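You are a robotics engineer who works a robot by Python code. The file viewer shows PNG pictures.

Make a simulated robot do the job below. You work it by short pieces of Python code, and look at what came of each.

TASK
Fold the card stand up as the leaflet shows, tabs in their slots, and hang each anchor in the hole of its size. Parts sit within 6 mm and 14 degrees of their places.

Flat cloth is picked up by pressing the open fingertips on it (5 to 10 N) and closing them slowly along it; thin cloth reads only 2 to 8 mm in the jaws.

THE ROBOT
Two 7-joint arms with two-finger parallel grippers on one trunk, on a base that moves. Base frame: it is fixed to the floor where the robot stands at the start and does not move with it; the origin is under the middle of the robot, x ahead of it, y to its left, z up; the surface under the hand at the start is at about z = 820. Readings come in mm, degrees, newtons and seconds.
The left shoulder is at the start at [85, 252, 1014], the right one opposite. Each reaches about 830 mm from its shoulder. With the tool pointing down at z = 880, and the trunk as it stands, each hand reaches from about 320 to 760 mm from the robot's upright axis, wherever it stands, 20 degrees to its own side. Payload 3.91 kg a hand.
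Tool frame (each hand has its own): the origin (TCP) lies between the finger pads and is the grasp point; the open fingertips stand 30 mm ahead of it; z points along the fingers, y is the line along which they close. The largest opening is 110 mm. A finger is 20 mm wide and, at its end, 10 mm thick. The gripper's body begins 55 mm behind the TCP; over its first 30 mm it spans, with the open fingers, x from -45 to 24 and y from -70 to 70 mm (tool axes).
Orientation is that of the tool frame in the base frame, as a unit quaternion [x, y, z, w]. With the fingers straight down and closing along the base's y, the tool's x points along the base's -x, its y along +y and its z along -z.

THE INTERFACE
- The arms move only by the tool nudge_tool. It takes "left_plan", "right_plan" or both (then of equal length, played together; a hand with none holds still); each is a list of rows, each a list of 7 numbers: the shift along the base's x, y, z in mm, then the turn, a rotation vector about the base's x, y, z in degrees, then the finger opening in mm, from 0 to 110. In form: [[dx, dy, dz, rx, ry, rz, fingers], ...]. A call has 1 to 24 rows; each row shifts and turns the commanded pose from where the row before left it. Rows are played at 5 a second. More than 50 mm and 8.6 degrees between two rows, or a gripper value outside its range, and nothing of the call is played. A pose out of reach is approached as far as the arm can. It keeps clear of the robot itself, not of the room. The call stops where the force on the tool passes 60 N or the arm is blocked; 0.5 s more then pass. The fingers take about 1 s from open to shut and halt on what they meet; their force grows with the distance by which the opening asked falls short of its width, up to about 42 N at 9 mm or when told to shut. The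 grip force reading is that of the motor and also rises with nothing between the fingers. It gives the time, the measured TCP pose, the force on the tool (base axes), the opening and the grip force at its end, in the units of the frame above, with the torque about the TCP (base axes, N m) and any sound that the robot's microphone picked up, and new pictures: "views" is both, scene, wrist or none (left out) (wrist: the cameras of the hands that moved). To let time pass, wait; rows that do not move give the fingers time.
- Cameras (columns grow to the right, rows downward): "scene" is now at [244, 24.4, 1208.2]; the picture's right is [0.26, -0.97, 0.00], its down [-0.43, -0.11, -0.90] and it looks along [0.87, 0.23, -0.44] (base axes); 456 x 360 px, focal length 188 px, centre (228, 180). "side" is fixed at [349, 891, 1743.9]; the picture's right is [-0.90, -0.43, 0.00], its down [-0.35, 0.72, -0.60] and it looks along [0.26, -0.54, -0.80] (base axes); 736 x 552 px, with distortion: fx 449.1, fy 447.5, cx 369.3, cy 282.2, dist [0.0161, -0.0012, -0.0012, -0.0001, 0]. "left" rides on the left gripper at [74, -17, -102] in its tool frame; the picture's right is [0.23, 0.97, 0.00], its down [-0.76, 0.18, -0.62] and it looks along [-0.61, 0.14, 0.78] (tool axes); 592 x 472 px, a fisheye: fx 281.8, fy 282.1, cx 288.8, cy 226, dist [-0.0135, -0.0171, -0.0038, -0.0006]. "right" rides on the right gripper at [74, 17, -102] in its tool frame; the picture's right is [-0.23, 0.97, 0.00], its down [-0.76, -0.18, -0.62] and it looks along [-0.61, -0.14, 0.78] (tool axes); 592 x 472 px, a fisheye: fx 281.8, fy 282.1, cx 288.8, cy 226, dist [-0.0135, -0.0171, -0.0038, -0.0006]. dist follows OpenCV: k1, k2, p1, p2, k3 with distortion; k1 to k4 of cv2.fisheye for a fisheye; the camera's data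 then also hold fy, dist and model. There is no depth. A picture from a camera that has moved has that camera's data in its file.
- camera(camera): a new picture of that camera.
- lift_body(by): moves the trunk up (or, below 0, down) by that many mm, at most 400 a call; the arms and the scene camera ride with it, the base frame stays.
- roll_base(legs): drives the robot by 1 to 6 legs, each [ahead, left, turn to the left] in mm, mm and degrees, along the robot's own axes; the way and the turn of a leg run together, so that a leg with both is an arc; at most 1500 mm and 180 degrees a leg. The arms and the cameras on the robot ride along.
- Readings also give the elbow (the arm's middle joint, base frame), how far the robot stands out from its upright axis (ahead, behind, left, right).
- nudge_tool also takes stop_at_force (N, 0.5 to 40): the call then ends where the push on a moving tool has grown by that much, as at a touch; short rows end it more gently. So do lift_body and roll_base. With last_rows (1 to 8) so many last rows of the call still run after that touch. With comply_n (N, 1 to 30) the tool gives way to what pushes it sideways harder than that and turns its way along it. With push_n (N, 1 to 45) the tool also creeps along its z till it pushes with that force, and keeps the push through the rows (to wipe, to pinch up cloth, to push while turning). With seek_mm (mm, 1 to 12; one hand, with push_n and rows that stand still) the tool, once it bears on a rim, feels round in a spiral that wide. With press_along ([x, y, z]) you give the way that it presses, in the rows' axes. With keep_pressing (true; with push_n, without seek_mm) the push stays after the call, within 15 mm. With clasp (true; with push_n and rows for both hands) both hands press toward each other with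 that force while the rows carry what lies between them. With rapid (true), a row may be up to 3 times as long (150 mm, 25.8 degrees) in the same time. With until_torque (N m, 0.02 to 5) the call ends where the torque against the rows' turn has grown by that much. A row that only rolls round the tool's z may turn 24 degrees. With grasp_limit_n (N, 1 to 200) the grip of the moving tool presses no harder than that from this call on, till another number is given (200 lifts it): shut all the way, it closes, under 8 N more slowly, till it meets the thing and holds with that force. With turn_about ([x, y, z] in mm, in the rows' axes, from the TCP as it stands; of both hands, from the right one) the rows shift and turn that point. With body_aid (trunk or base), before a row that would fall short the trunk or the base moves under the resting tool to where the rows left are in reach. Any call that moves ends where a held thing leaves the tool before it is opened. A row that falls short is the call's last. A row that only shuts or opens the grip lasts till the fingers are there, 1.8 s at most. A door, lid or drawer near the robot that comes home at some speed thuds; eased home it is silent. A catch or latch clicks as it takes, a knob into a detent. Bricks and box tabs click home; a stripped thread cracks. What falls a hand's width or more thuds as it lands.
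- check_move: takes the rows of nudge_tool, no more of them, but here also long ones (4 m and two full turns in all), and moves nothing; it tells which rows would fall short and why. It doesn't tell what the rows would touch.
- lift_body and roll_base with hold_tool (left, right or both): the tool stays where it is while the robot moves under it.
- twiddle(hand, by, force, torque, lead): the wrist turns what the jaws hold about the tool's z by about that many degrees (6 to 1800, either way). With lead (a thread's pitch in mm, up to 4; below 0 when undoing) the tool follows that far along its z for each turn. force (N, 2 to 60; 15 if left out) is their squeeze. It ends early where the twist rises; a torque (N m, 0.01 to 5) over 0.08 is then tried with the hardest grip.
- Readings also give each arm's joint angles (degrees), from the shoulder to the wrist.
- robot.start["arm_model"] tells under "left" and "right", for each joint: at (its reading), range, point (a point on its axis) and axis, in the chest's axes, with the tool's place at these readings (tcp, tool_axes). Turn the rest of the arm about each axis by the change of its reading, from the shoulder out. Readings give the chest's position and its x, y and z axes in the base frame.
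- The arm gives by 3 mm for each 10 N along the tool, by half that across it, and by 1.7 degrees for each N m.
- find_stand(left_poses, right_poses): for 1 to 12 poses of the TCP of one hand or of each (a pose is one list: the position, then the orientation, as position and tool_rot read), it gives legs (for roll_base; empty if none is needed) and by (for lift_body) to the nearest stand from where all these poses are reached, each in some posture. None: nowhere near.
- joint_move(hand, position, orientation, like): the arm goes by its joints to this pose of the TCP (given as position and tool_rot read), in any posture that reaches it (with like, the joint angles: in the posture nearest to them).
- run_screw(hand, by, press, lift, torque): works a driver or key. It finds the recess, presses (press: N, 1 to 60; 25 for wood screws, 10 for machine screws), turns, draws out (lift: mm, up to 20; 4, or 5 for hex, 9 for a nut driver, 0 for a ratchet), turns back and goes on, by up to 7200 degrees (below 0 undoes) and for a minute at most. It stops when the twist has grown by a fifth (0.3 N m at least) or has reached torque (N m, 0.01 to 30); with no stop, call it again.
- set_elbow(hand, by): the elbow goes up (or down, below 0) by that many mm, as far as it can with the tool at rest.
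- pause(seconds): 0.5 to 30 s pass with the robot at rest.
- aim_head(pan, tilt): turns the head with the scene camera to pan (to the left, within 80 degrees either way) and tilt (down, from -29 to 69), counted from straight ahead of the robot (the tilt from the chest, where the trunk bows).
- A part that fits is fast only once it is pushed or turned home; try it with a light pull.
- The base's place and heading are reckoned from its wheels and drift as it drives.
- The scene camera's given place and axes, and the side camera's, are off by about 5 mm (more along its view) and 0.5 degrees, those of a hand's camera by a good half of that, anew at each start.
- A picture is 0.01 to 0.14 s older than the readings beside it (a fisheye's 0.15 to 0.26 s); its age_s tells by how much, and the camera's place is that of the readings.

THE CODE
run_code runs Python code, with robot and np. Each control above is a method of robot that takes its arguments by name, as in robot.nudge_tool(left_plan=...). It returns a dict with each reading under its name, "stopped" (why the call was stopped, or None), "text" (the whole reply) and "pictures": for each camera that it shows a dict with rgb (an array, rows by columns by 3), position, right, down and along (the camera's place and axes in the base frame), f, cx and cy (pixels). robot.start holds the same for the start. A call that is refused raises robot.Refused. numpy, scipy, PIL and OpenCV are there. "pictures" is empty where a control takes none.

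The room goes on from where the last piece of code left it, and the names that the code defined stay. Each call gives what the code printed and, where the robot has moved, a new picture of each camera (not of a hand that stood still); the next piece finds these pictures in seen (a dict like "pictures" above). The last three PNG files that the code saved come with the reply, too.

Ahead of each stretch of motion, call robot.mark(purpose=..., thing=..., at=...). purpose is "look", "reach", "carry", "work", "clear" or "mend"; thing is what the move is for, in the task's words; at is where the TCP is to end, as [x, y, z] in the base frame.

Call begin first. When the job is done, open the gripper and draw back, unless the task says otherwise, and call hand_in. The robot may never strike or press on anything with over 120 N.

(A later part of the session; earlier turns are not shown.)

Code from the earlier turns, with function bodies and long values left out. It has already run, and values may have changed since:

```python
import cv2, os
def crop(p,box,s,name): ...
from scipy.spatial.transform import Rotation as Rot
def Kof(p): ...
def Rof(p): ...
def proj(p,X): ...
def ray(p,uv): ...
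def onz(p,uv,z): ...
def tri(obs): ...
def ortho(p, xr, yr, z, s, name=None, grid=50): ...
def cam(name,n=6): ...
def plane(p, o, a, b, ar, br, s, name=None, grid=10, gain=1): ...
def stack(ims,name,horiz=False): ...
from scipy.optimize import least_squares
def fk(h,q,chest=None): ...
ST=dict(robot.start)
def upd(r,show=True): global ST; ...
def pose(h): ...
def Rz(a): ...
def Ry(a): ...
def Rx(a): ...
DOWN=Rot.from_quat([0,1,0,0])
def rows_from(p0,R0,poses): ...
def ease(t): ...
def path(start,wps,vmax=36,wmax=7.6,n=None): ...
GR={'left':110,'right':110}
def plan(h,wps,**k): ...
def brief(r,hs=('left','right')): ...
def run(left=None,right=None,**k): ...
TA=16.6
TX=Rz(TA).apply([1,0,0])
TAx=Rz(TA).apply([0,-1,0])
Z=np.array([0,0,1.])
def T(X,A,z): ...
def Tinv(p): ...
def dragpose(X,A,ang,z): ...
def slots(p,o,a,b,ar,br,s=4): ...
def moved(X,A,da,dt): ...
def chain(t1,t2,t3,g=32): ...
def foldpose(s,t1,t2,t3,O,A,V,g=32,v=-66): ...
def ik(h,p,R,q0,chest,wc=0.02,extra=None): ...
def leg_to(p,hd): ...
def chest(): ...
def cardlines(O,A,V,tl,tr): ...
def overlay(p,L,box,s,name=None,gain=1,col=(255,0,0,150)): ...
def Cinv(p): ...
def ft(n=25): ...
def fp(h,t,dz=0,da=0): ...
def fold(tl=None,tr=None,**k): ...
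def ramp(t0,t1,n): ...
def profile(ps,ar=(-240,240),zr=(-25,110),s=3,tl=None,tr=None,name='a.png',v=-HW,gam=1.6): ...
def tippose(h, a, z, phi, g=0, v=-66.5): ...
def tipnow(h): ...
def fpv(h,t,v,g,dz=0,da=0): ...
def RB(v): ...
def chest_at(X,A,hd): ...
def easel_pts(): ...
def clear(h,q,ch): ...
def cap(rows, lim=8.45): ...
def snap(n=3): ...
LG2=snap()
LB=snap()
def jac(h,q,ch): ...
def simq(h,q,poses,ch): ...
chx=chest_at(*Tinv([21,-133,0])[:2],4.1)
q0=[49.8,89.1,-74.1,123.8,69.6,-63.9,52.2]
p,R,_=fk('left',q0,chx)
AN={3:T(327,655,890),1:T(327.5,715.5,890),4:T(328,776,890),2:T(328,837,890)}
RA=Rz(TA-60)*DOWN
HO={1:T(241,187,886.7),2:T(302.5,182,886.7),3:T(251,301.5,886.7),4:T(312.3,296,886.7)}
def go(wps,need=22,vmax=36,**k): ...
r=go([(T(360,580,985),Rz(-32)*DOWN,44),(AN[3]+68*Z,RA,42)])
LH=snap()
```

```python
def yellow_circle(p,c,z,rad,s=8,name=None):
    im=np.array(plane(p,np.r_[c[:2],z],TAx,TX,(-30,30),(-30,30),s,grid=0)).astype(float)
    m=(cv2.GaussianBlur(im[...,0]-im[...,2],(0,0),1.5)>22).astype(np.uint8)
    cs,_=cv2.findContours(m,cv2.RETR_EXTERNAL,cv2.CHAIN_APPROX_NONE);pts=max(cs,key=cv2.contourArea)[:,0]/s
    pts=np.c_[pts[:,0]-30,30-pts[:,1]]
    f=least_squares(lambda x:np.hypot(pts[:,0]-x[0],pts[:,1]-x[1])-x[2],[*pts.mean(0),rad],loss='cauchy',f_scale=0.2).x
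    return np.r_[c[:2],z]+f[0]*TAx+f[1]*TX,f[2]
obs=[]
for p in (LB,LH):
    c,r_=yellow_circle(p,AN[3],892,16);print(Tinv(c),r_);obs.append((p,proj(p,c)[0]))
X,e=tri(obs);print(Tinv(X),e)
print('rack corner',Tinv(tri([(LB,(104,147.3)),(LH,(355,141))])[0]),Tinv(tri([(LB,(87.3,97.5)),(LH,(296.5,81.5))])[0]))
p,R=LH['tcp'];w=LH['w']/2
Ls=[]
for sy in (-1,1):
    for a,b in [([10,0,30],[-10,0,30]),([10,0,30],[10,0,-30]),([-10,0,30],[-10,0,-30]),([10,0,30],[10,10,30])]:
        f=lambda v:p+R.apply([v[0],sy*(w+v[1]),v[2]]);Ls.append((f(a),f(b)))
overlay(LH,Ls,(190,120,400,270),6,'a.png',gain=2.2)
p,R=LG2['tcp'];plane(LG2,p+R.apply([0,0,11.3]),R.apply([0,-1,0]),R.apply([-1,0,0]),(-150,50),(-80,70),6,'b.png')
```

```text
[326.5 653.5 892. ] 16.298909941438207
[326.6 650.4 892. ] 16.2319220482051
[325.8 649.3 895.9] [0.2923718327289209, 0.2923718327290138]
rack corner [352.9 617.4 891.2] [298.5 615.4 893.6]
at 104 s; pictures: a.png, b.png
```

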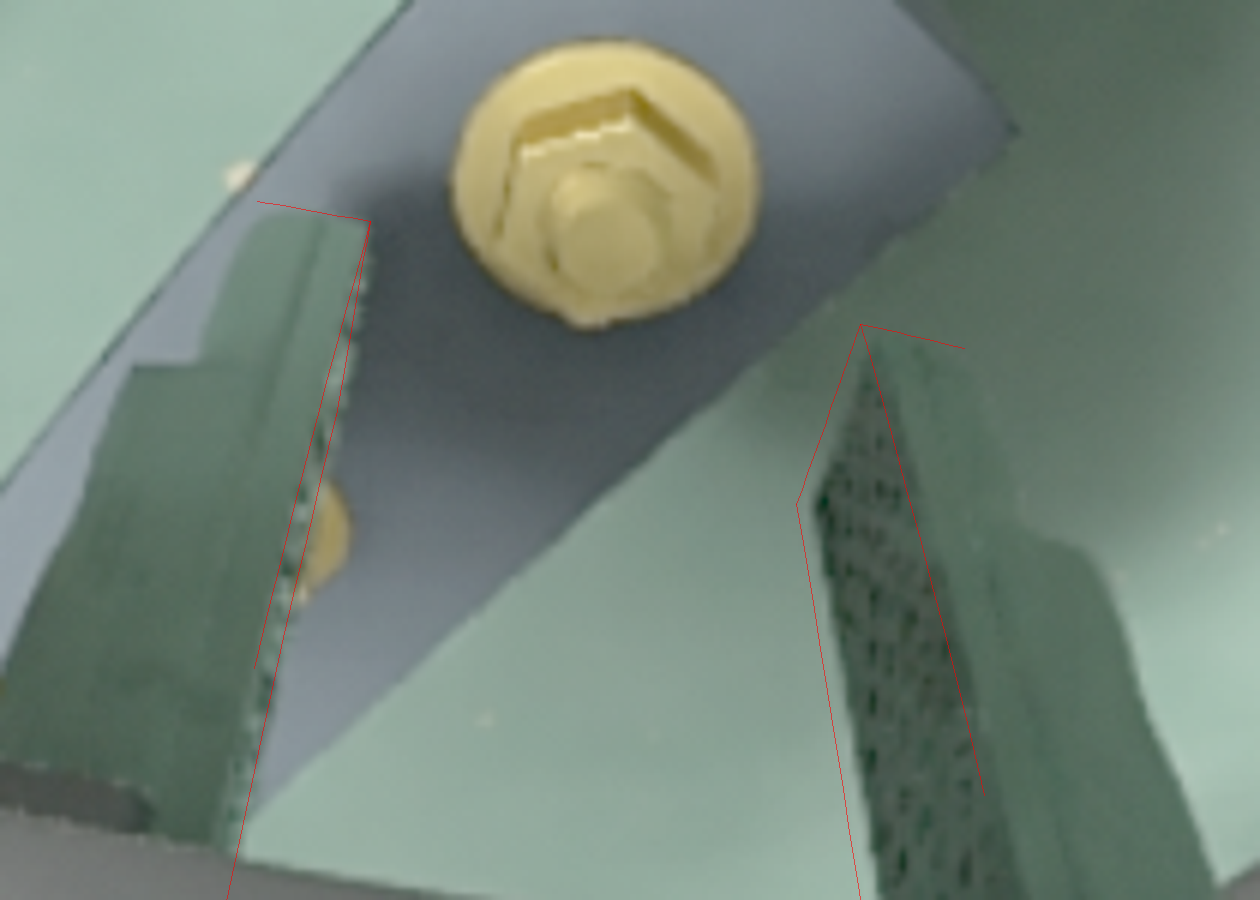

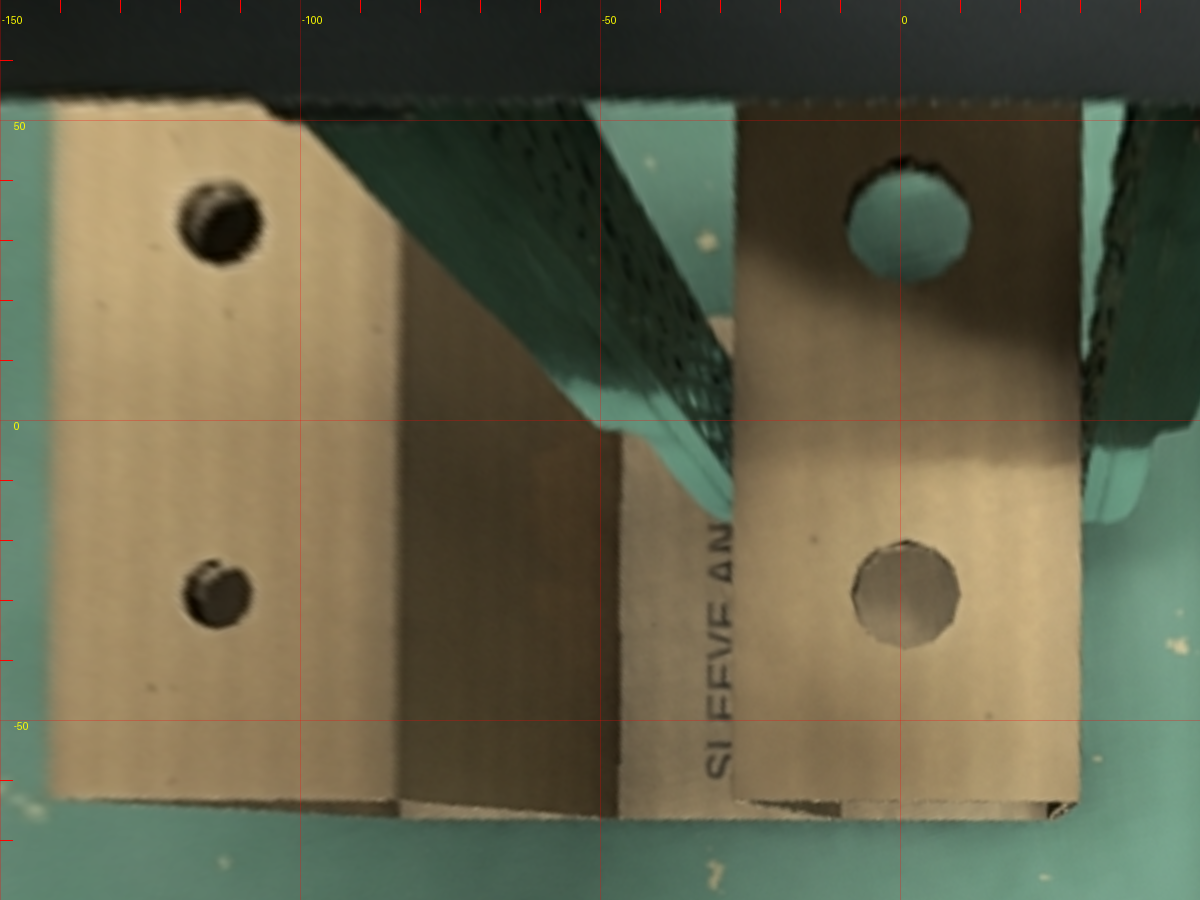

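```python
tg=T(326,650,927)
robot.mark(purpose='reach',thing='anchor (second largest)',at=tg.tolist())
r=run(left=plan('left',[(tg+14*Z,RA,38),(tg,RA,36)],vmax=8),stop_at_force=5);print(Tinv(pose('left')[0]))
if not r['stopped']:
    r=run(left=[[0,0,0,0,0,0,0]]*2,grasp_limit_n=25)
LH2=snap();print(Tinv(pose('left')[0]));PICK={3:pose('left')[0]}
c,r_=yellow_circle(LH2,tg,894.5,16);print(Tinv(c),r_)
overlay(LH2,[],(210,120,390,270),6,'a.png',gain=1.8)
```

```text
t 106.1 stopped: None
left [647.7, 53.1, 927.8] [0.37, 0.929, 0.003, -0.002] F [0.7, 0.2, -0.4] M [0.0, -0.01, 0.02] w 36.0 0.1 q [101.7, 41.2, -118.7, 89.9, 92.4, -63.6, 9.1] elbow [457.4, 249.9, 1255.3]
  >> left joints allow a turn about the tool's z of: [180.0, -160.0]
[325.1 651.4 927.8]
t 107.3 stopped: None
left [647.6, 53.0, 927.9] [0.37, 0.929, 0.003, -0.002] F [-0.5, -0.2, -0.1] M [0.0, -0.02, -0.02] w 20.4 24.7 q [101.7, 41.2, -118.7, 89.9, 92.5, -63.6, 9.0] elbow [457.4, 249.9, 1255.3]
  >> left joints allow a turn about the tool's z of: [180.0, -160.0]
[325.  651.5 927.9]
[323.3 649.8 894.5] 15.934282479266217
at 107 s; pictures: scene, left, side, a.png
```

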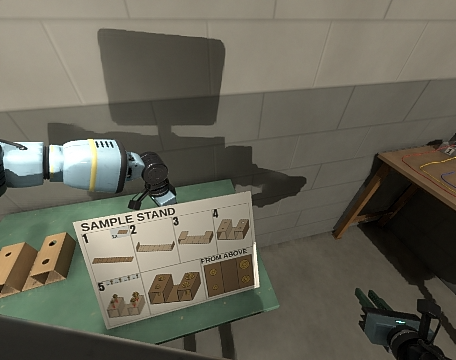

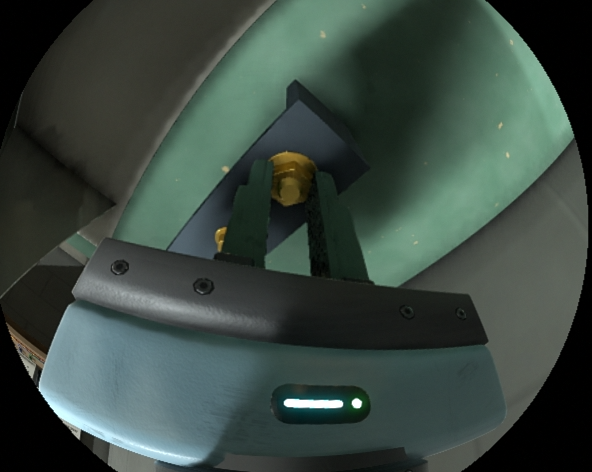

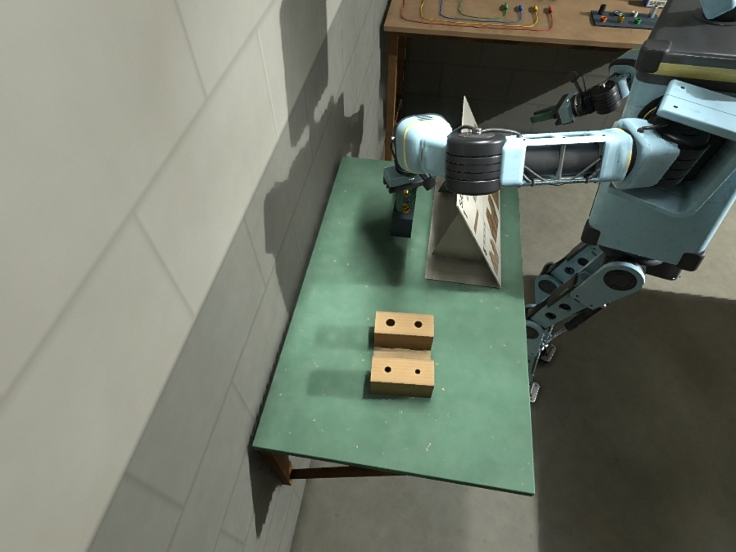

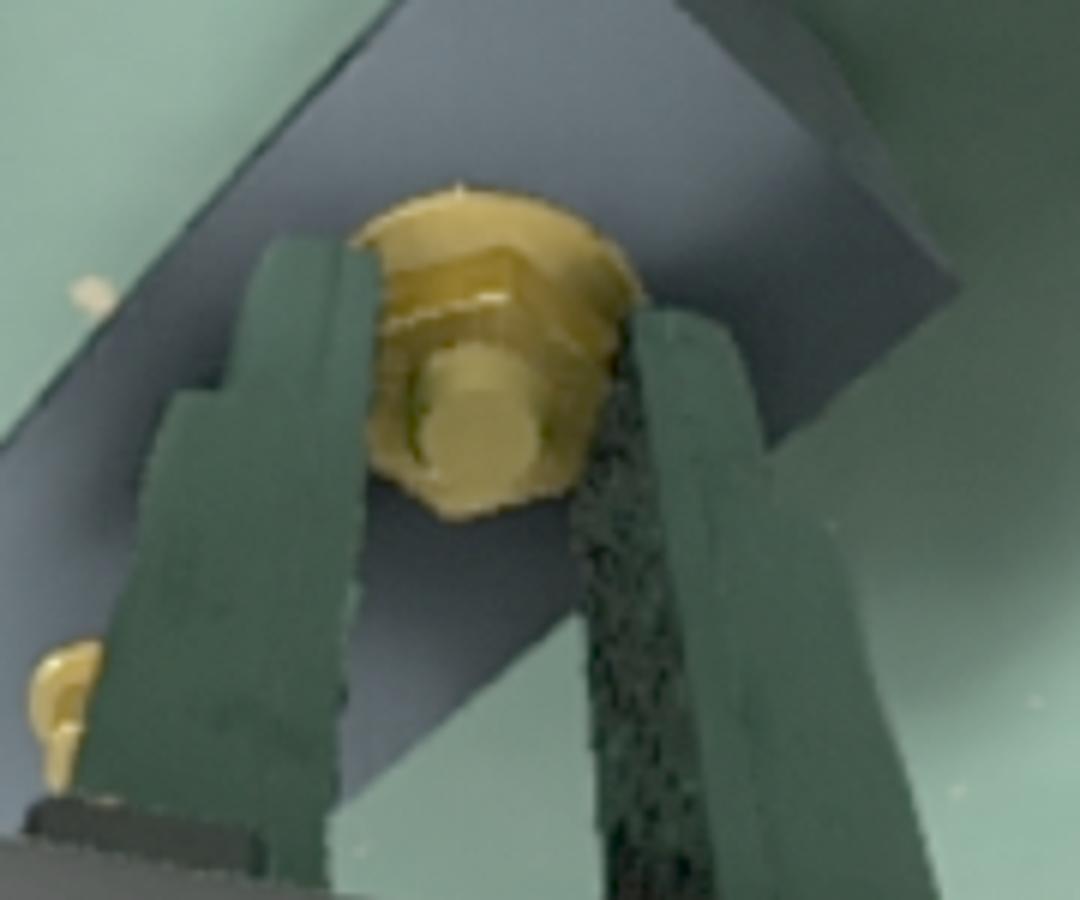

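```python
p,R=pose('left')
robot.mark(purpose='carry',thing='anchor (second largest)',at=(HO[3]+36*Z).tolist())
r=run(left=plan('left',[(p+68*Z,R,0)],vmax=13))
if not r['stopped']:
    r=go([(T(352,560,1003),RA,0),(T(340,430,1003),RA,0),(HO[3]+106*Z,RA,0)],vmax=32)
LH=snap();SH=cam('side',8);CH=cam('scene',8)
stack([overlay(LH,[],(230,80,370,230),5,gain=1.4),overlay(SH,[],(385,270,455,345),10),],'a.png',True)
print(proj(CH,pose('left')[0]));overlay(CH,[],(0,170,110,290),8,'b.png')
```

```text
t 109.0 stopped: None
left [646.9, 52.7, 995.5] [0.37, 0.929, 0.003, -0.002] F [0.2, -0.6, -1.0] M [-0.02, 0.03, -0.01] w 20.4 24.5 q [108.6, 43.6, -116.6, 93.6, 96.2, -70.4, 8.8] elbow [445.7, 264.4, 1287.4]
  >> left joints allow a turn about the tool's z of: [180.0, -170.0]
rows 16 min clearance (36, 'hand') end [ 118.2  100.2 -119.   107.2   83.8  -81.8  -30. ]
t 112.7 stopped: None
left [477.5, 367.6, 993.4] [0.37, 0.929, -0.002, 0.001] F [0.1, -0.2, -1.2] M [0.0, -0.02, 0.03] w 20.4 24.6 q [117.5, 100.3, -118.1, 107.4, 84.1, -81.8, -30.1] elbow [173.2, 409.8, 1230.6]
  >> left joints allow a turn about the tool's z of: [140.0, -200.0]
at [251.9 301.4 993.4] aim [251.  301.5 992.7] clear (99, 'hand')
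[[ 26.9 241. ]]
at 113 s; pictures: scene, left, side, a.png, b.png
```

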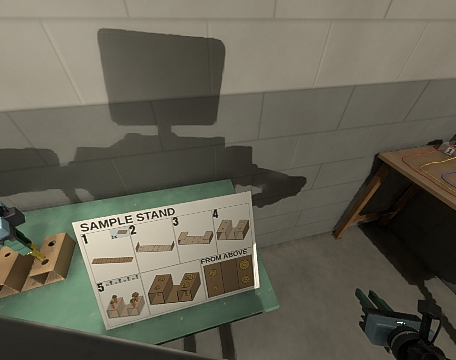

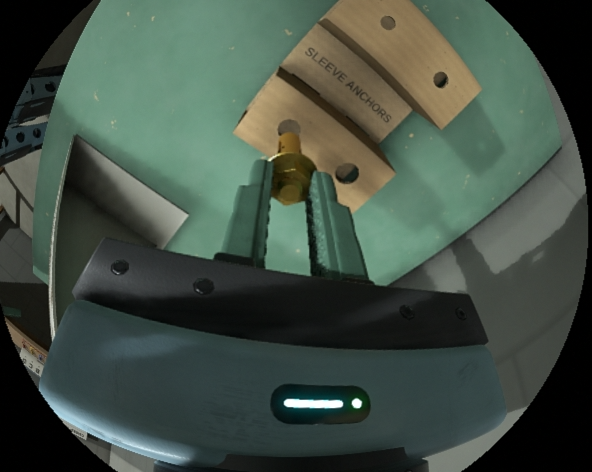

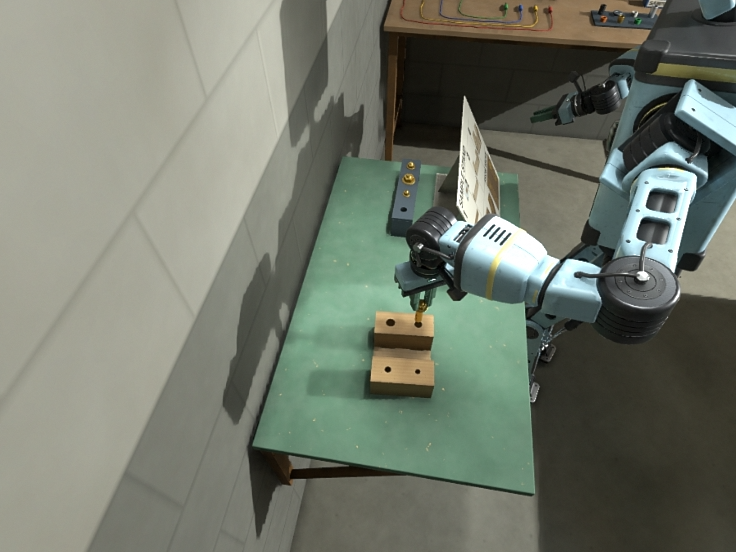

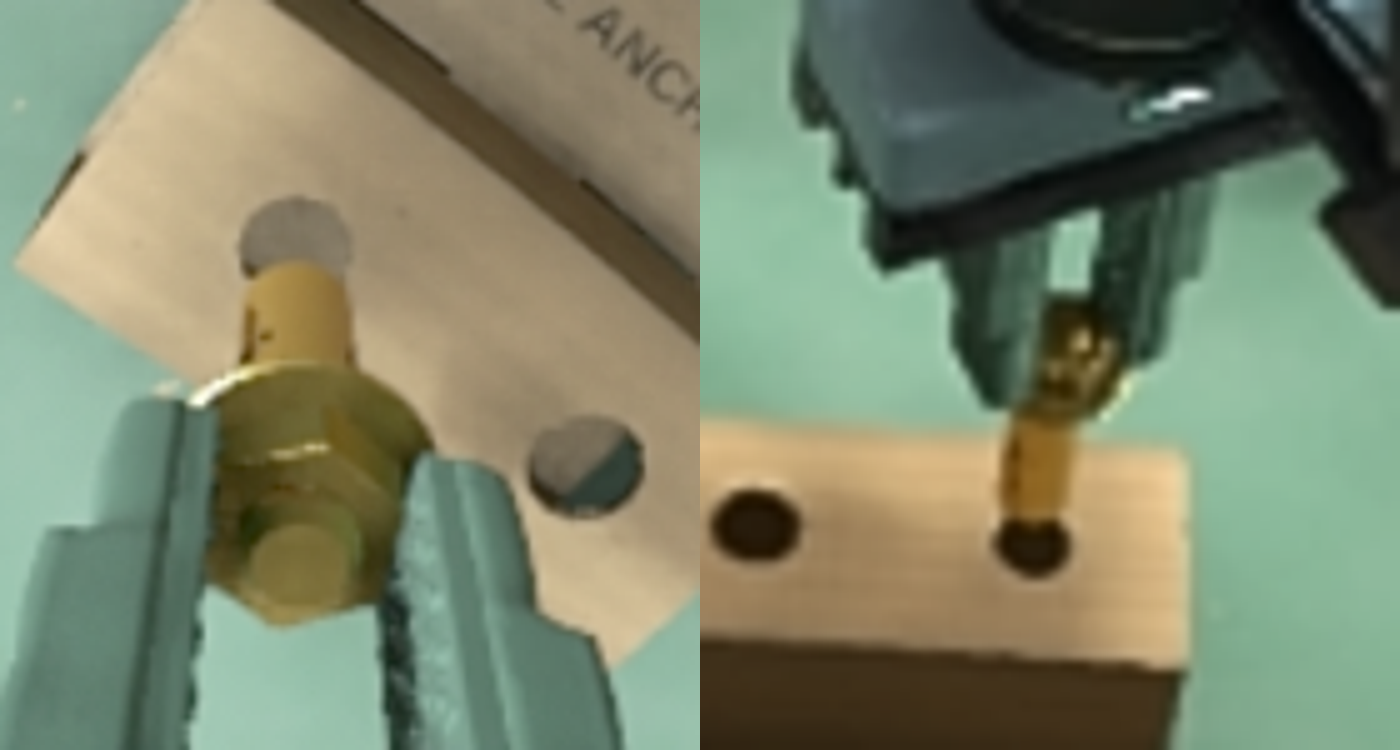

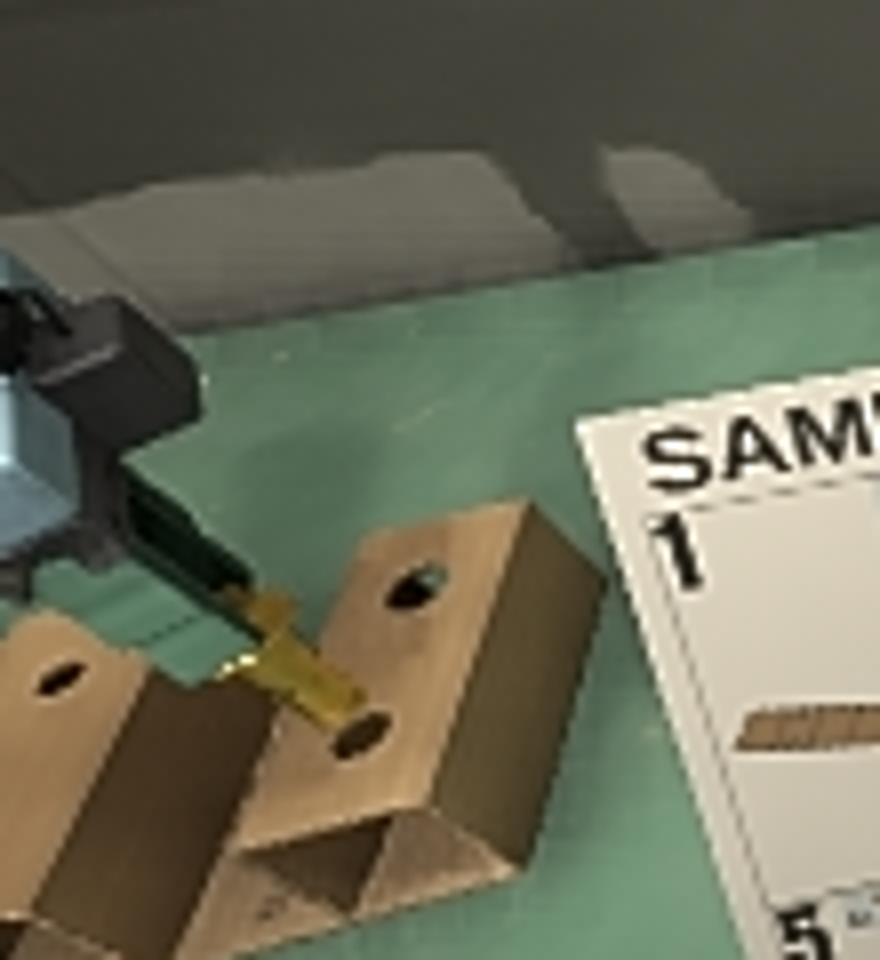

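```python
ZT=886.7
def circ(p,c,rad,s=8,arc=None):
    # best circle of about that radius on the level plane through c, by radial gradient
    im=np.array(plane(p,c,TAx,TX,(-20,20),(-20,20),s,grid=0)).astype(np.float32);im=cv2.GaussianBlur(im,(0,0),2)
    th=np.radians(np.arange(0,360,6) if arc is None else np.arange(arc[0],arc[1],4));best=(-1,)
    from scipy.ndimage import map_coordinates as mc
    ch=im[...,0]
    for r_ in (rad-0.4,rad,rad+0.4):
        for dx in np.arange(-6,6.01,0.2):
            dy=np.arange(-6,6.01,0.2)[:,None]
            f=lambda rr:mc(ch,[(20-(dy+rr*np.sin(th)))*s,(20+dx+rr*np.cos(th)+0*dy)*s],order=1)
            sc=np.sqrt(np.clip(f(r_+0.5)-f(r_-0.5),0,None)).mean(1);i=sc.argmax()
            if sc[i]>best[0]:best=(sc[i],dx,dy[i,0],r_)
    return c+best[1]*TAx+best[2]*TX,best[3],best[0]
HR={1:5.75,2:7.2,3:8.9,4:10.4}
for k in HO:
    c,r_,sc=circ(LH,HO[k],HR[k]);print(k,Tinv(c),r_,round(float(sc),1));HO[k]=c
def tipfix(hole,obs):
    o=[(p,np.array(t)+proj(p,hole)[0]-np.array(h)) for p,h,t in obs]
    X,e=tri(o);print('tip-hole (X,A,z)',Tinv(X)-Tinv(hole),np.round(e,1));return X
X=tipfix(HO[3],[(LH,(288.7,129.3),(288.7,140.9)),(SH,(417.7,324.2),(418.0,319.1)),(CH,(44.5,261.4),(41.8,257.5))])
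p,R=pose('left');print('tip in tool',R.inv().apply(X-p),proj(LH,HO[3]))
```

```text
1 [238.6 184.  886.7] 5.75 6.6
2 [300.1 178.6 886.7] 7.2 7.5
3 [248.8 298.5 886.7] 8.9 4.1
4 [310.3 292.8 886.7] 10.0 6.6
tip-hole (X,A,z) [ 1.9  2.  18.3] [0.2 0.7 0.8]
tip in tool [ 1.7 -0.3 88.4] [[288.7 129.7]]
at 113 s; pictures: none, as the robot has not moved
```

```python
TIP=R.inv().apply(X-p)
def tip_err(k):
    p,R=pose('left');return p+R.apply(TIP)-HO[k]
def line(d,n,g): 
    e=np.diff(np.r_[0,ease(np.arange(1,n+1)/n)]);return [[*map(float,np.asarray(d)*x),0,0,0,g] for x in e]
e=tip_err(3)
r=run(left=line([-e[0],-e[1],4-e[2]],4,0));e=tip_err(3);print('err',e)
LH=snap(2);overlay(LH,[],(240,100,340,200),8,'a.png',gain=1.3)
if np.hypot(*e[:2])<2.2:
    r=run(left=[[-e[0]*0.7,-e[1]*0.7,-1.5,0,0,0,0],[0,0,-2.5,0,0,0,0],[0,0,-3,0,0,0,0]]+[[0,0,-5,0,0,0,0]]*9+[[0,0,-2,0,0,0,0]]*5,stop_at_force=3);print('err',tip_err(3),Tinv(pose('left')[0]))
```

```text
t 113.8 stopped: None
left [475.5, 370.3, 977.8] [0.37, 0.929, -0.002, 0.001] F [-0.5, 0.5, -1.8] M [-0.01, -0.02, -0.01] w 20.4 24.4 q [116.0, 100.0, -119.5, 106.6, 83.7, -78.9, -30.4] elbow [176.0, 409.2, 1230.6]
  >> left joints allow a turn about the tool's z of: [140.0, -200.0]
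err [0.4 1.3 2.7]
t 117.4 stopped: stopped in row 15 (left hand): the force on the tool changed by as much as was asked; the commanded pose now lies on the row's line, as far along as the tool got
left [475.2, 368.1, 924.3] [0.37, 0.929, -0.002, 0.0] F [0.1, -0.1, 0.6] M [0.02, 0.03, 0.02] w 20.4 24.4 q [107.2, 95.7, -122.6, 103.3, 83.4, -66.9, -29.3] elbow [193.8, 405.4, 1238.0]
  >> left joints allow a turn about the tool's z of: [140.0, -200.0]
  >> stopped in row 15 (left hand): the force on the tool changed by as much as was asked; the commanded pose now lies on the row's line, as far along as the tool got
err [ -0.1  -0.8 -50.8] [249.8 300.3 924.3]
at 117 s; pictures: scene, left, side, a.png
```

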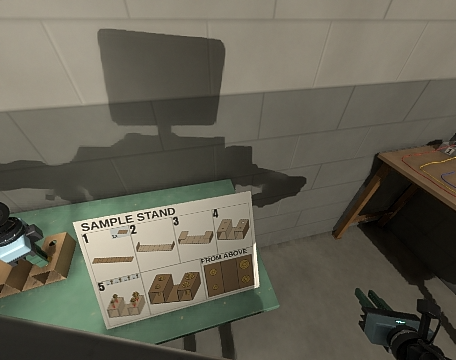

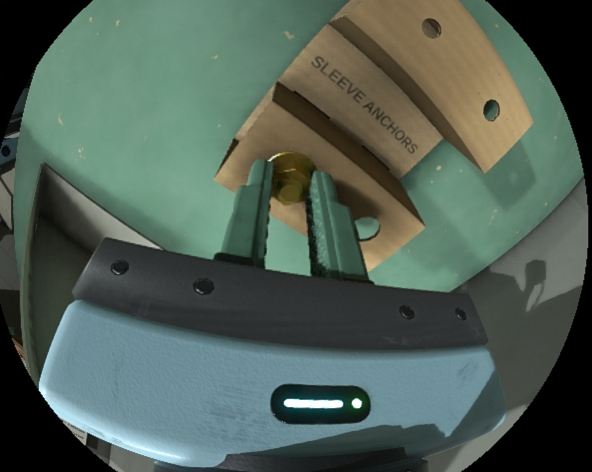

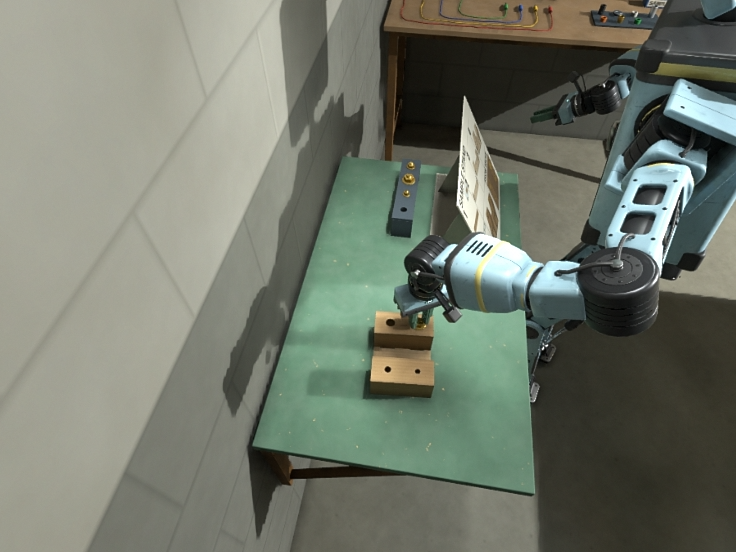

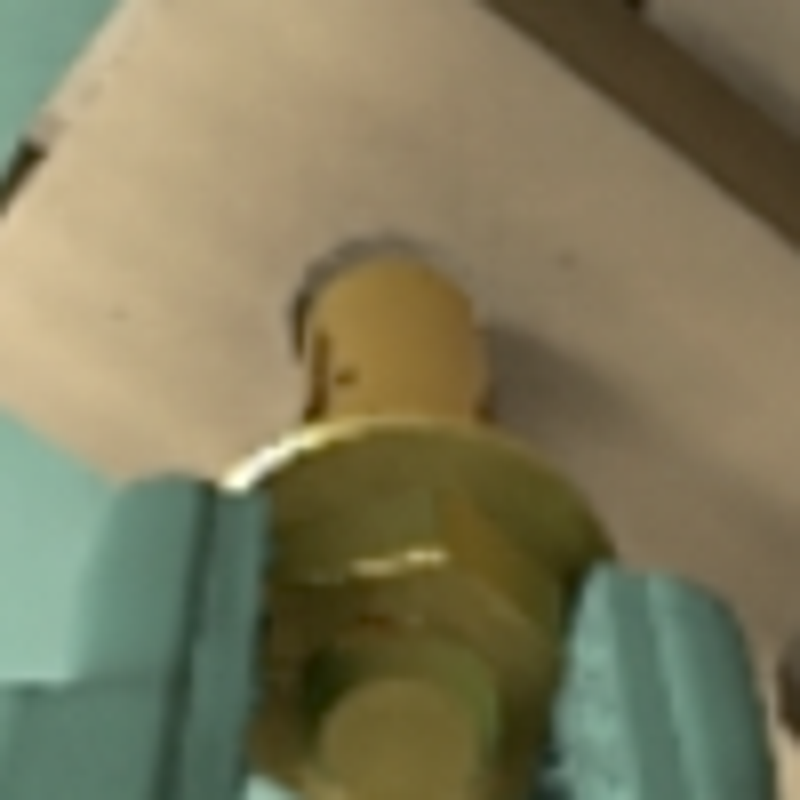

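```python
AN={3:T(326,650.4,890.5),1:T(326.4,710.6,890.5),4:T(326.8,771,890.5),2:T(327.2,831,890.5)}
def release(op):
    p,R=pose('left')
    robot.mark(purpose='clear',thing='anchor',at=(p+45*Z).tolist())
    run(left=[[0,0,0,0,0,0,op]])
def to_rack(k,op,name):
    p,R=pose('left')
    robot.mark(purpose='reach',thing=name,at=(AN[k]+33*Z).tolist())
    return go([(p+34*Z,RA,GR['left']),(T(335,420,978),RA,op),(T(350,560,978),RA,op),(AN[k]+80*Z-18*TAx+3*TX,RA,op),(AN[k]+62*Z,RA,op)],vmax=38)
release(34)
r=to_rack(1,28,'anchor (smallest)')
LH=snap();c,r_=yellow_circle(LH,AN[1],892,10);print(Tinv(c),r_)
plane(LH,T(0,0,892),TAx,TX,(620,820),(280,380),6,'a.png',gain=1.4)
```

```text
t 117.9 stopped: None
left [475.3, 368.0, 924.3] [0.37, 0.929, -0.002, 0.0] F [0.6, -0.2, 1.1] M [-0.01, -0.01, 0.0] w 34.3 0.1 q [107.2, 95.7, -122.6, 103.3, 83.4, -66.9, -29.3] elbow [193.8, 405.4, 1238.0]
  >> left joints allow a turn about the tool's z of: [140.0, -200.0]
rows 17 min clearance (38, 'hand') end [ 101.4   33.8 -114.2   84.9   94.7  -67.7   11.3]
t 121.6 stopped: None
left [665.2, -1.6, 952.1] [0.37, 0.929, 0.0, 0.0] F [-0.2, 0.1, -0.1] M [-0.01, 0.03, -0.02] w 28.3 0.1 q [102.1, 34.2, -114.9, 85.7, 94.8, -67.2, 11.6] elbow [477.7, 218.3, 1258.1]
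  >> left joints allow a turn about the tool's z of: [180.0, -160.0]
at [326.3 708.9 952.1] aim [326.4 710.6 952.5] clear (39, 'hand')
[326.4 711.6 892. ] 10.003856734064584
at 122 s; pictures: scene, left, side, a.png
```

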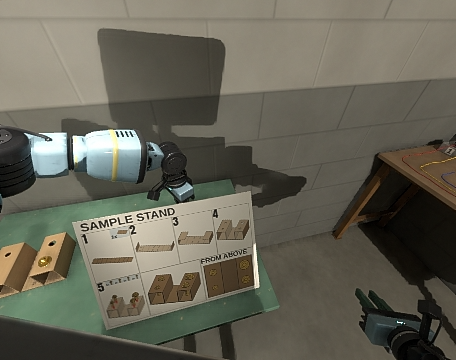

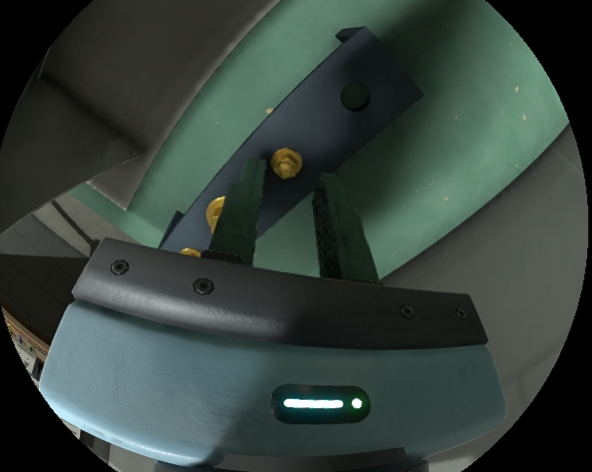

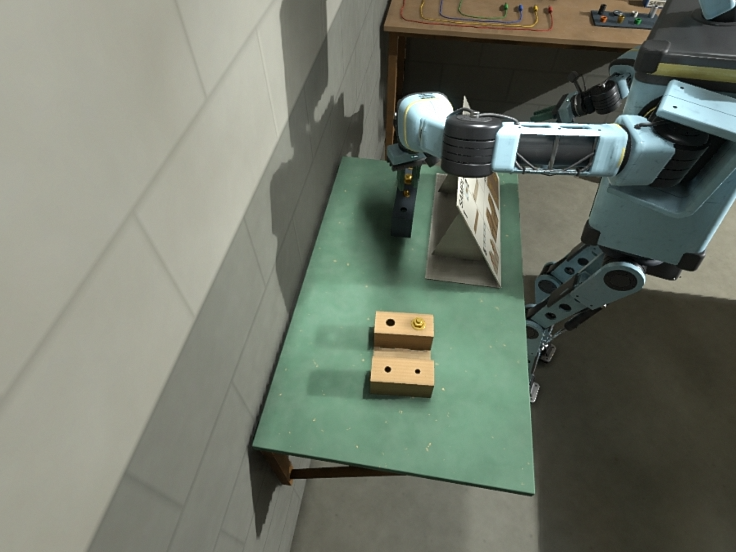

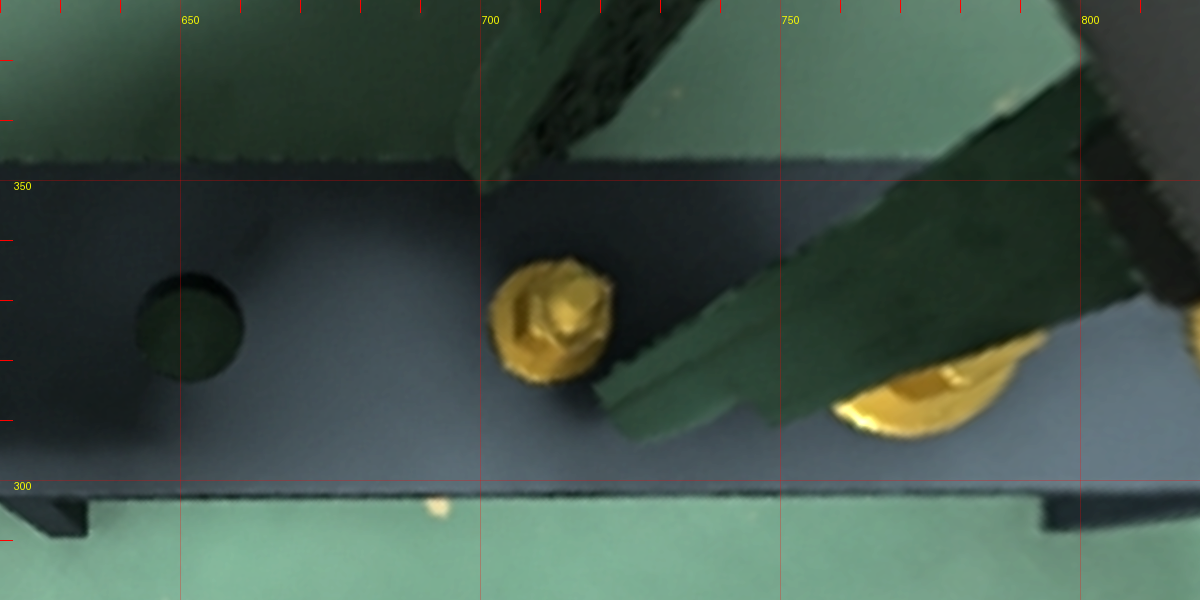

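```python
def pick(k,c,z,op,name,wr):
    tg=np.r_[c[:2],z]
    robot.mark(purpose='reach',thing=name,at=tg.tolist())
    ps=path((*pose('left'),op),[(tg+14*Z,RA,op),(tg,RA,op)],vmax=8)
    cl=min(clear('left',x,chest()) for x in simq('left',ST['left_joint angles'],ps,chest()));print(cl)
    if cl[0]<20: return False
    r=run(left=rows_from(*pose('left'),ps),stop_at_force=5);print(Tinv(pose('left')[0]))
    if r['stopped']: return False
    r=run(left=[[0,0,0,0,0,0,0]]*2,grasp_limit_n=25);PICK[k]=pose('left')[0]
    return wr[0]<r['left_grip_width']<wr[1] and np.linalg.norm(r['left_contact_force'])<6
def carry(k,name,h=100):
    p,R=pose('left')
    robot.mark(purpose='carry',thing=name,at=(HO[k]+36*Z).tolist())
    return go([(p+58*Z,RA,0),(p+72*Z+8*TX-16*TAx,RA,0),(T(352,560,1001),RA,0),(T(340,430,1000),RA,0),(HO[k]+h*Z,RA,0)],vmax=36 if k in (1,4) else 40)
def views():
    global LH,SH,CH
    LH=snap();SH=cam('side',8);CH=cam('scene',8)
def zoom(k,name='a.png'):
    ims=[];BX={}
    for nm,p,hw,s in (('L',LH,30,8),('S',SH,15,16),('C',CH,15,16)):
        u=np.round(proj(p,HO[k])[0]).astype(int);u=np.clip(u,hw,None);box=(u[0]-hw,u[1]-hw,u[0]+hw,u[1]+hw);BX[nm]=(np.array(box[:2]),s)
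        ims.append(overlay(p,[],box,s,gain=1.3))
    stack(ims,name,True);return BX
if pick(1,c-0.6*TAx,924.6,26,'anchor (smallest)',(10,16)):
    r=carry(1,'anchor (smallest)',98);views()
    for k in (1,2,4):
        c,r_,sc=circ(LH,HO[k],HR[k]);print(k,Tinv(c),r_,round(float(sc),1))
        if k==1:HO[k]=c
    BX=zoom(1)
```

```text
(40, 'hand')
t 123.2 stopped: None
left [666.2, -4.4, 924.0] [0.37, 0.929, 0.0, -0.001] F [-0.1, 0.3, -0.6] M [-0.03, 0.02, 0.0] w 25.2 0.0 q [98.9, 32.8, -115.0, 83.1, 93.3, -65.2, 11.2] elbow [479.0, 207.3, 1242.4]
  >> left joints allow a turn about the tool's z of: [180.0, -160.0]
[326.4 711.8 924. ]
t 124.4 stopped: None
left [665.5, -4.4, 924.1] [0.37, 0.929, 0.0, 0.0] F [0.6, 1.0, -0.1] M [-0.02, -0.03, 0.0] w 11.8 21.8 q [98.9, 32.7, -115.0, 83.0, 93.2, -65.2, 11.3] elbow [479.1, 206.1, 1239.6]
  >> left joints allow a turn about the tool's z of: [180.0, -160.0]
rows 23 min clearance (35, 'hand') end [ 115.6  107.5 -114.4   93.5   84.5  -82.   -50.9]
t 129.3 stopped: None
left [432.2, 475.9, 984.3] [0.37, 0.929, 0.0, 0.0] F [-0.3, -0.6, -0.2] M [-0.04, 0.0, 0.01] w 11.8 22.3 q [116.8, 107.1, -116.0, 92.9, 84.2, -82.0, -51.0] elbow [133.1, 405.1, 1218.5]
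  >> left joints allow a turn about the tool's z of: [120.0, -220.0]
at [239.4 184.7 984.3] aim [238.6 184.  984.7] clear (215, 'hand')
1 [238.  183.2 886.7] 5.75 6.0
2 [299.5 177.4 886.7] 6.8 7.1
4 [314.5 296.8 886.7] 10.4 2.6
at 129 s; pictures: scene, left, side, a.png
```

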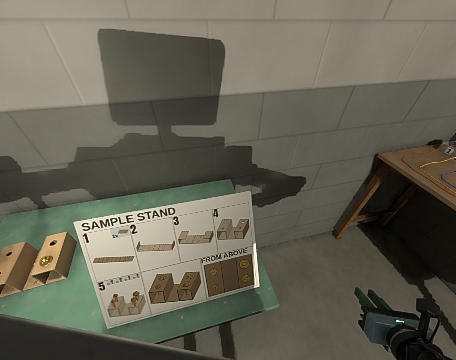

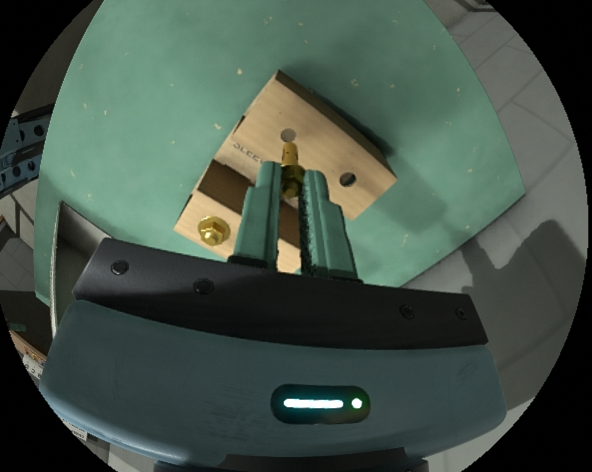

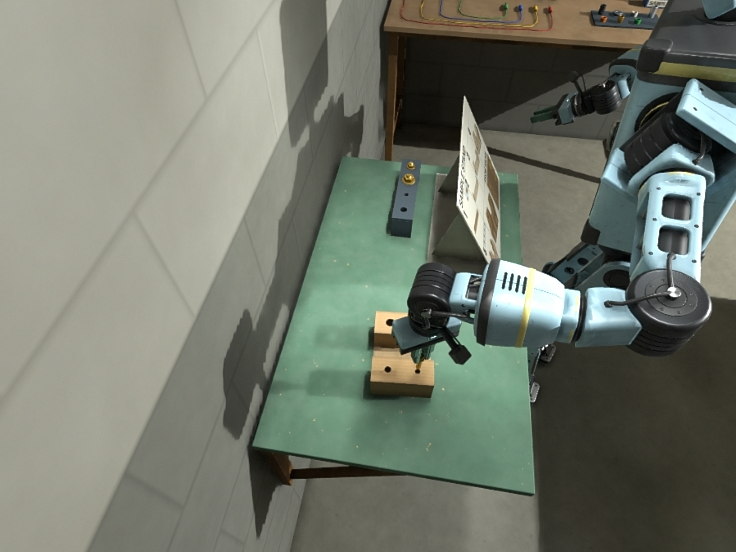

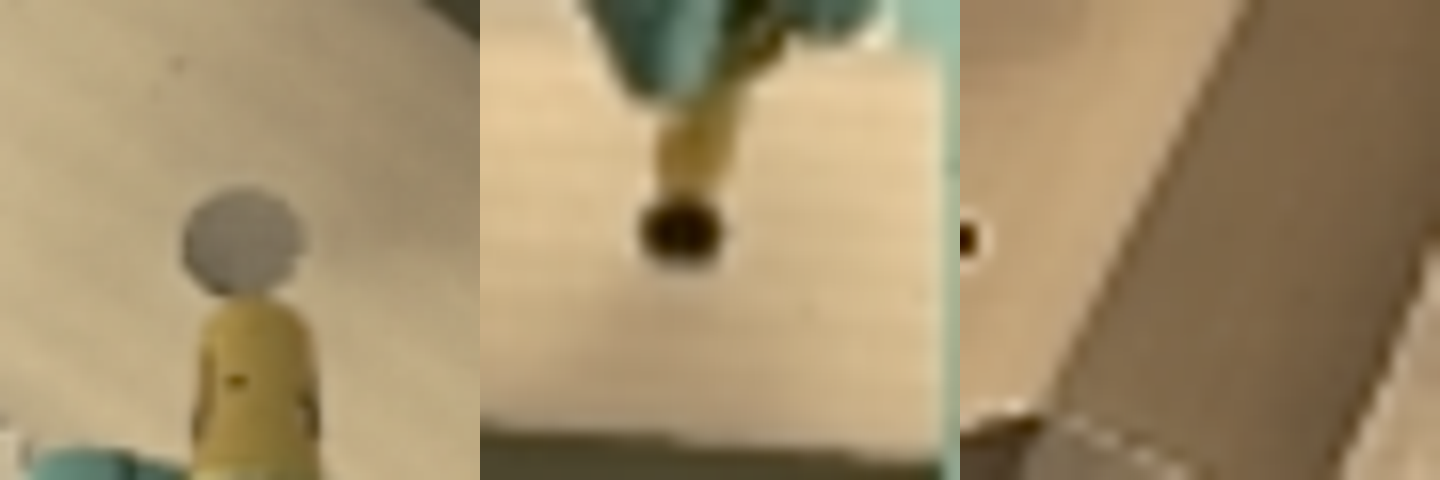

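```python
def fix(k,d):
    global TIP
    cams={'L':LH,'S':SH,'C':CH};obs=[]
    for nm,(h,t) in d.items():
        b,s=BX[nm];obs.append((cams[nm],b+np.array(h)/s-0.5,b+np.array(t)/s-0.5))
    X=tipfix(HO[k],obs);p,R=pose('left');TIP=R.inv().apply(X-p);print('tip in tool',TIP)
fix(1,{'L':((242,241),(256,344)),'S':((202,232),(209,168))})
p,R=pose('left');c,r_=yellow_circle(LH,p,p[2]-32,10);print(R.inv().apply(c-p),r_)
overlay(LH,[],(255,125,325,210),10,'b.png',gain=1.5)
```

```text
tip-hole (X,A,z) [ 1.4 -0.7 21.7] [1. 1.]
tip in tool [ 1.9  1.1 75.9]
[-14.6 -15.   32. ] 24.464330028811613
at 129 s; pictures: b.png
```

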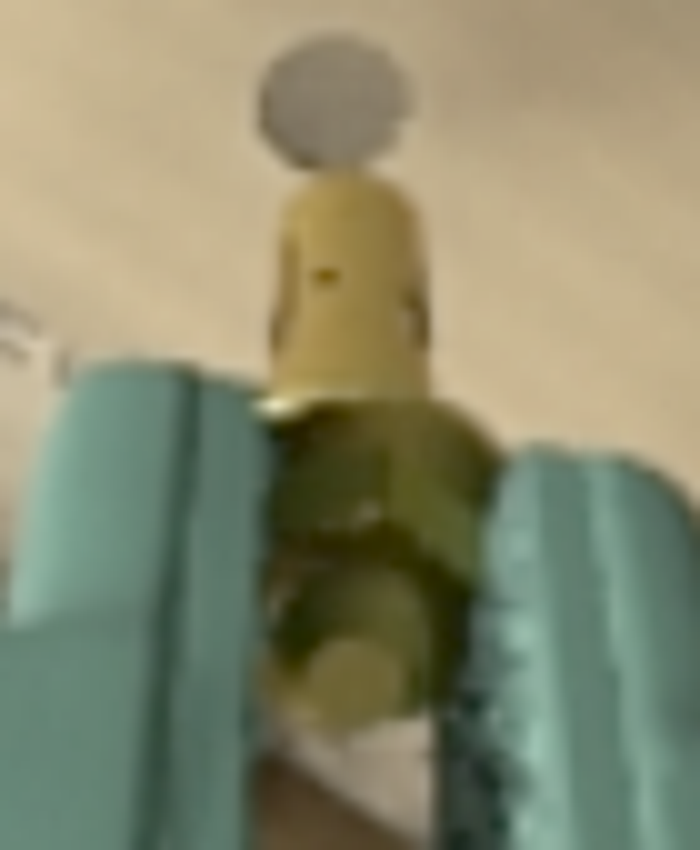

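```python
print('washer near edge',R.inv().apply(onz(LH,(291.5,164),p[2]-33)[0]-p))
e=tip_err(1)
r=run(left=line([-e[0],-e[1],6-e[2]],4,0));print('err',tip_err(1))
views();c,r_,sc=circ(LH,T(299.5,177.4,886.7),7.0);print(Tinv(c));BX=zoom(1)
```

```text
washer near edge [ 9.5  0.1 33. ]
t 130.6 stopped: None
left [429.5, 474.2, 969.8] [0.37, 0.929, 0.0, 0.0] F [-0.4, -1.2, -0.9] M [-0.01, -0.02, -0.01] w 11.8 21.7 q [115.8, 107.1, -118.0, 92.9, 84.3, -79.0, -50.7] elbow [133.1, 405.1, 1218.5]
  >> left joints allow a turn about the tool's z of: [120.0, -220.0]
err [-1.5 -0.7  7.2]
[299.9 179.4 886.7]
at 131 s; pictures: scene, left, side, a.png
```

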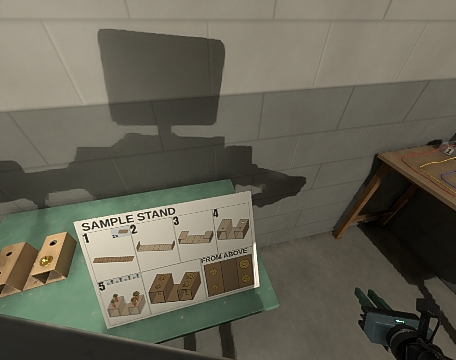

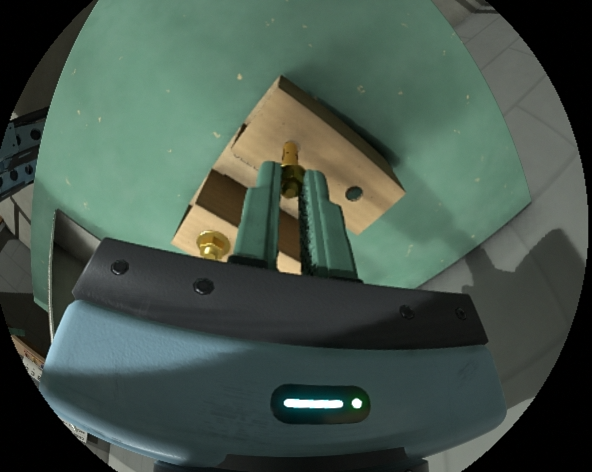

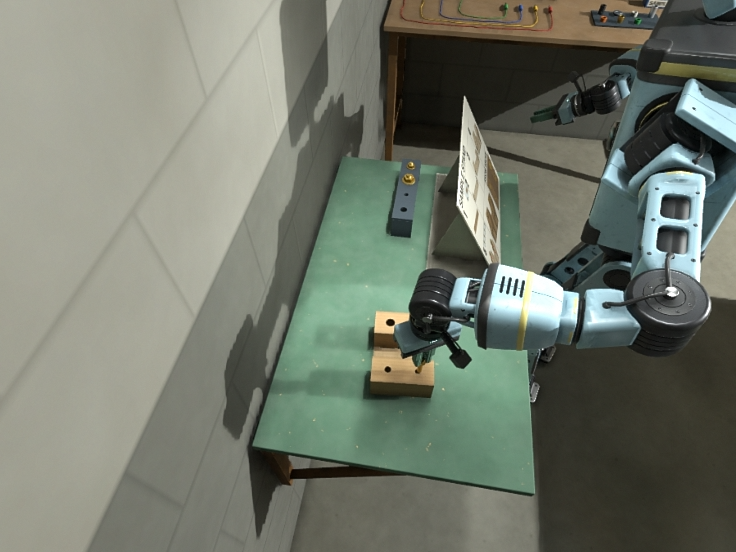

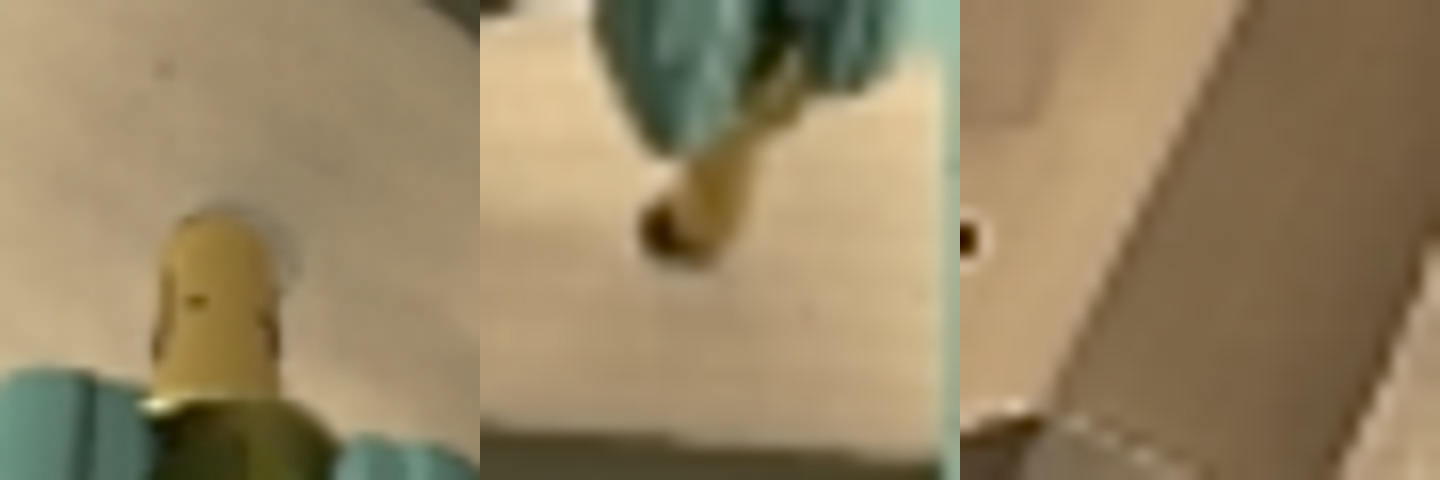

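```python
HO[1]=onz(LH,BX['L'][0]+np.array([234,258])/8-0.5,ZT)[0];print(Tinv(HO[1]))
fix(1,{'L':((234,258),(216,264)),'S':((202,232),(224,218))})
p,R=pose('left')
for L in (76,78,80):
    X=onz(LH,BX['L'][0]+np.array([216,264])/8-0.5,p[2]-L)[0];print(L,R.inv().apply(X-p),Tinv(X)-Tinv(HO[1]))
```

```text
[238.1 184.6 886.7]
tip-hole (X,A,z) [-2.3 -0.2  5.4] [0.1 0.1]
tip in tool [ 1.3  0.1 77.7]
76 [ 1.9 -0.  76. ] [-2.8 -0.7  7.1]
78 [ 1.1  0.2 78. ] [-2.2 -0.   5.1]
80 [ 0.3  0.3 80. ] [-1.6  0.6  3.1]
at 131 s; pictures: none, as the robot has not moved
```

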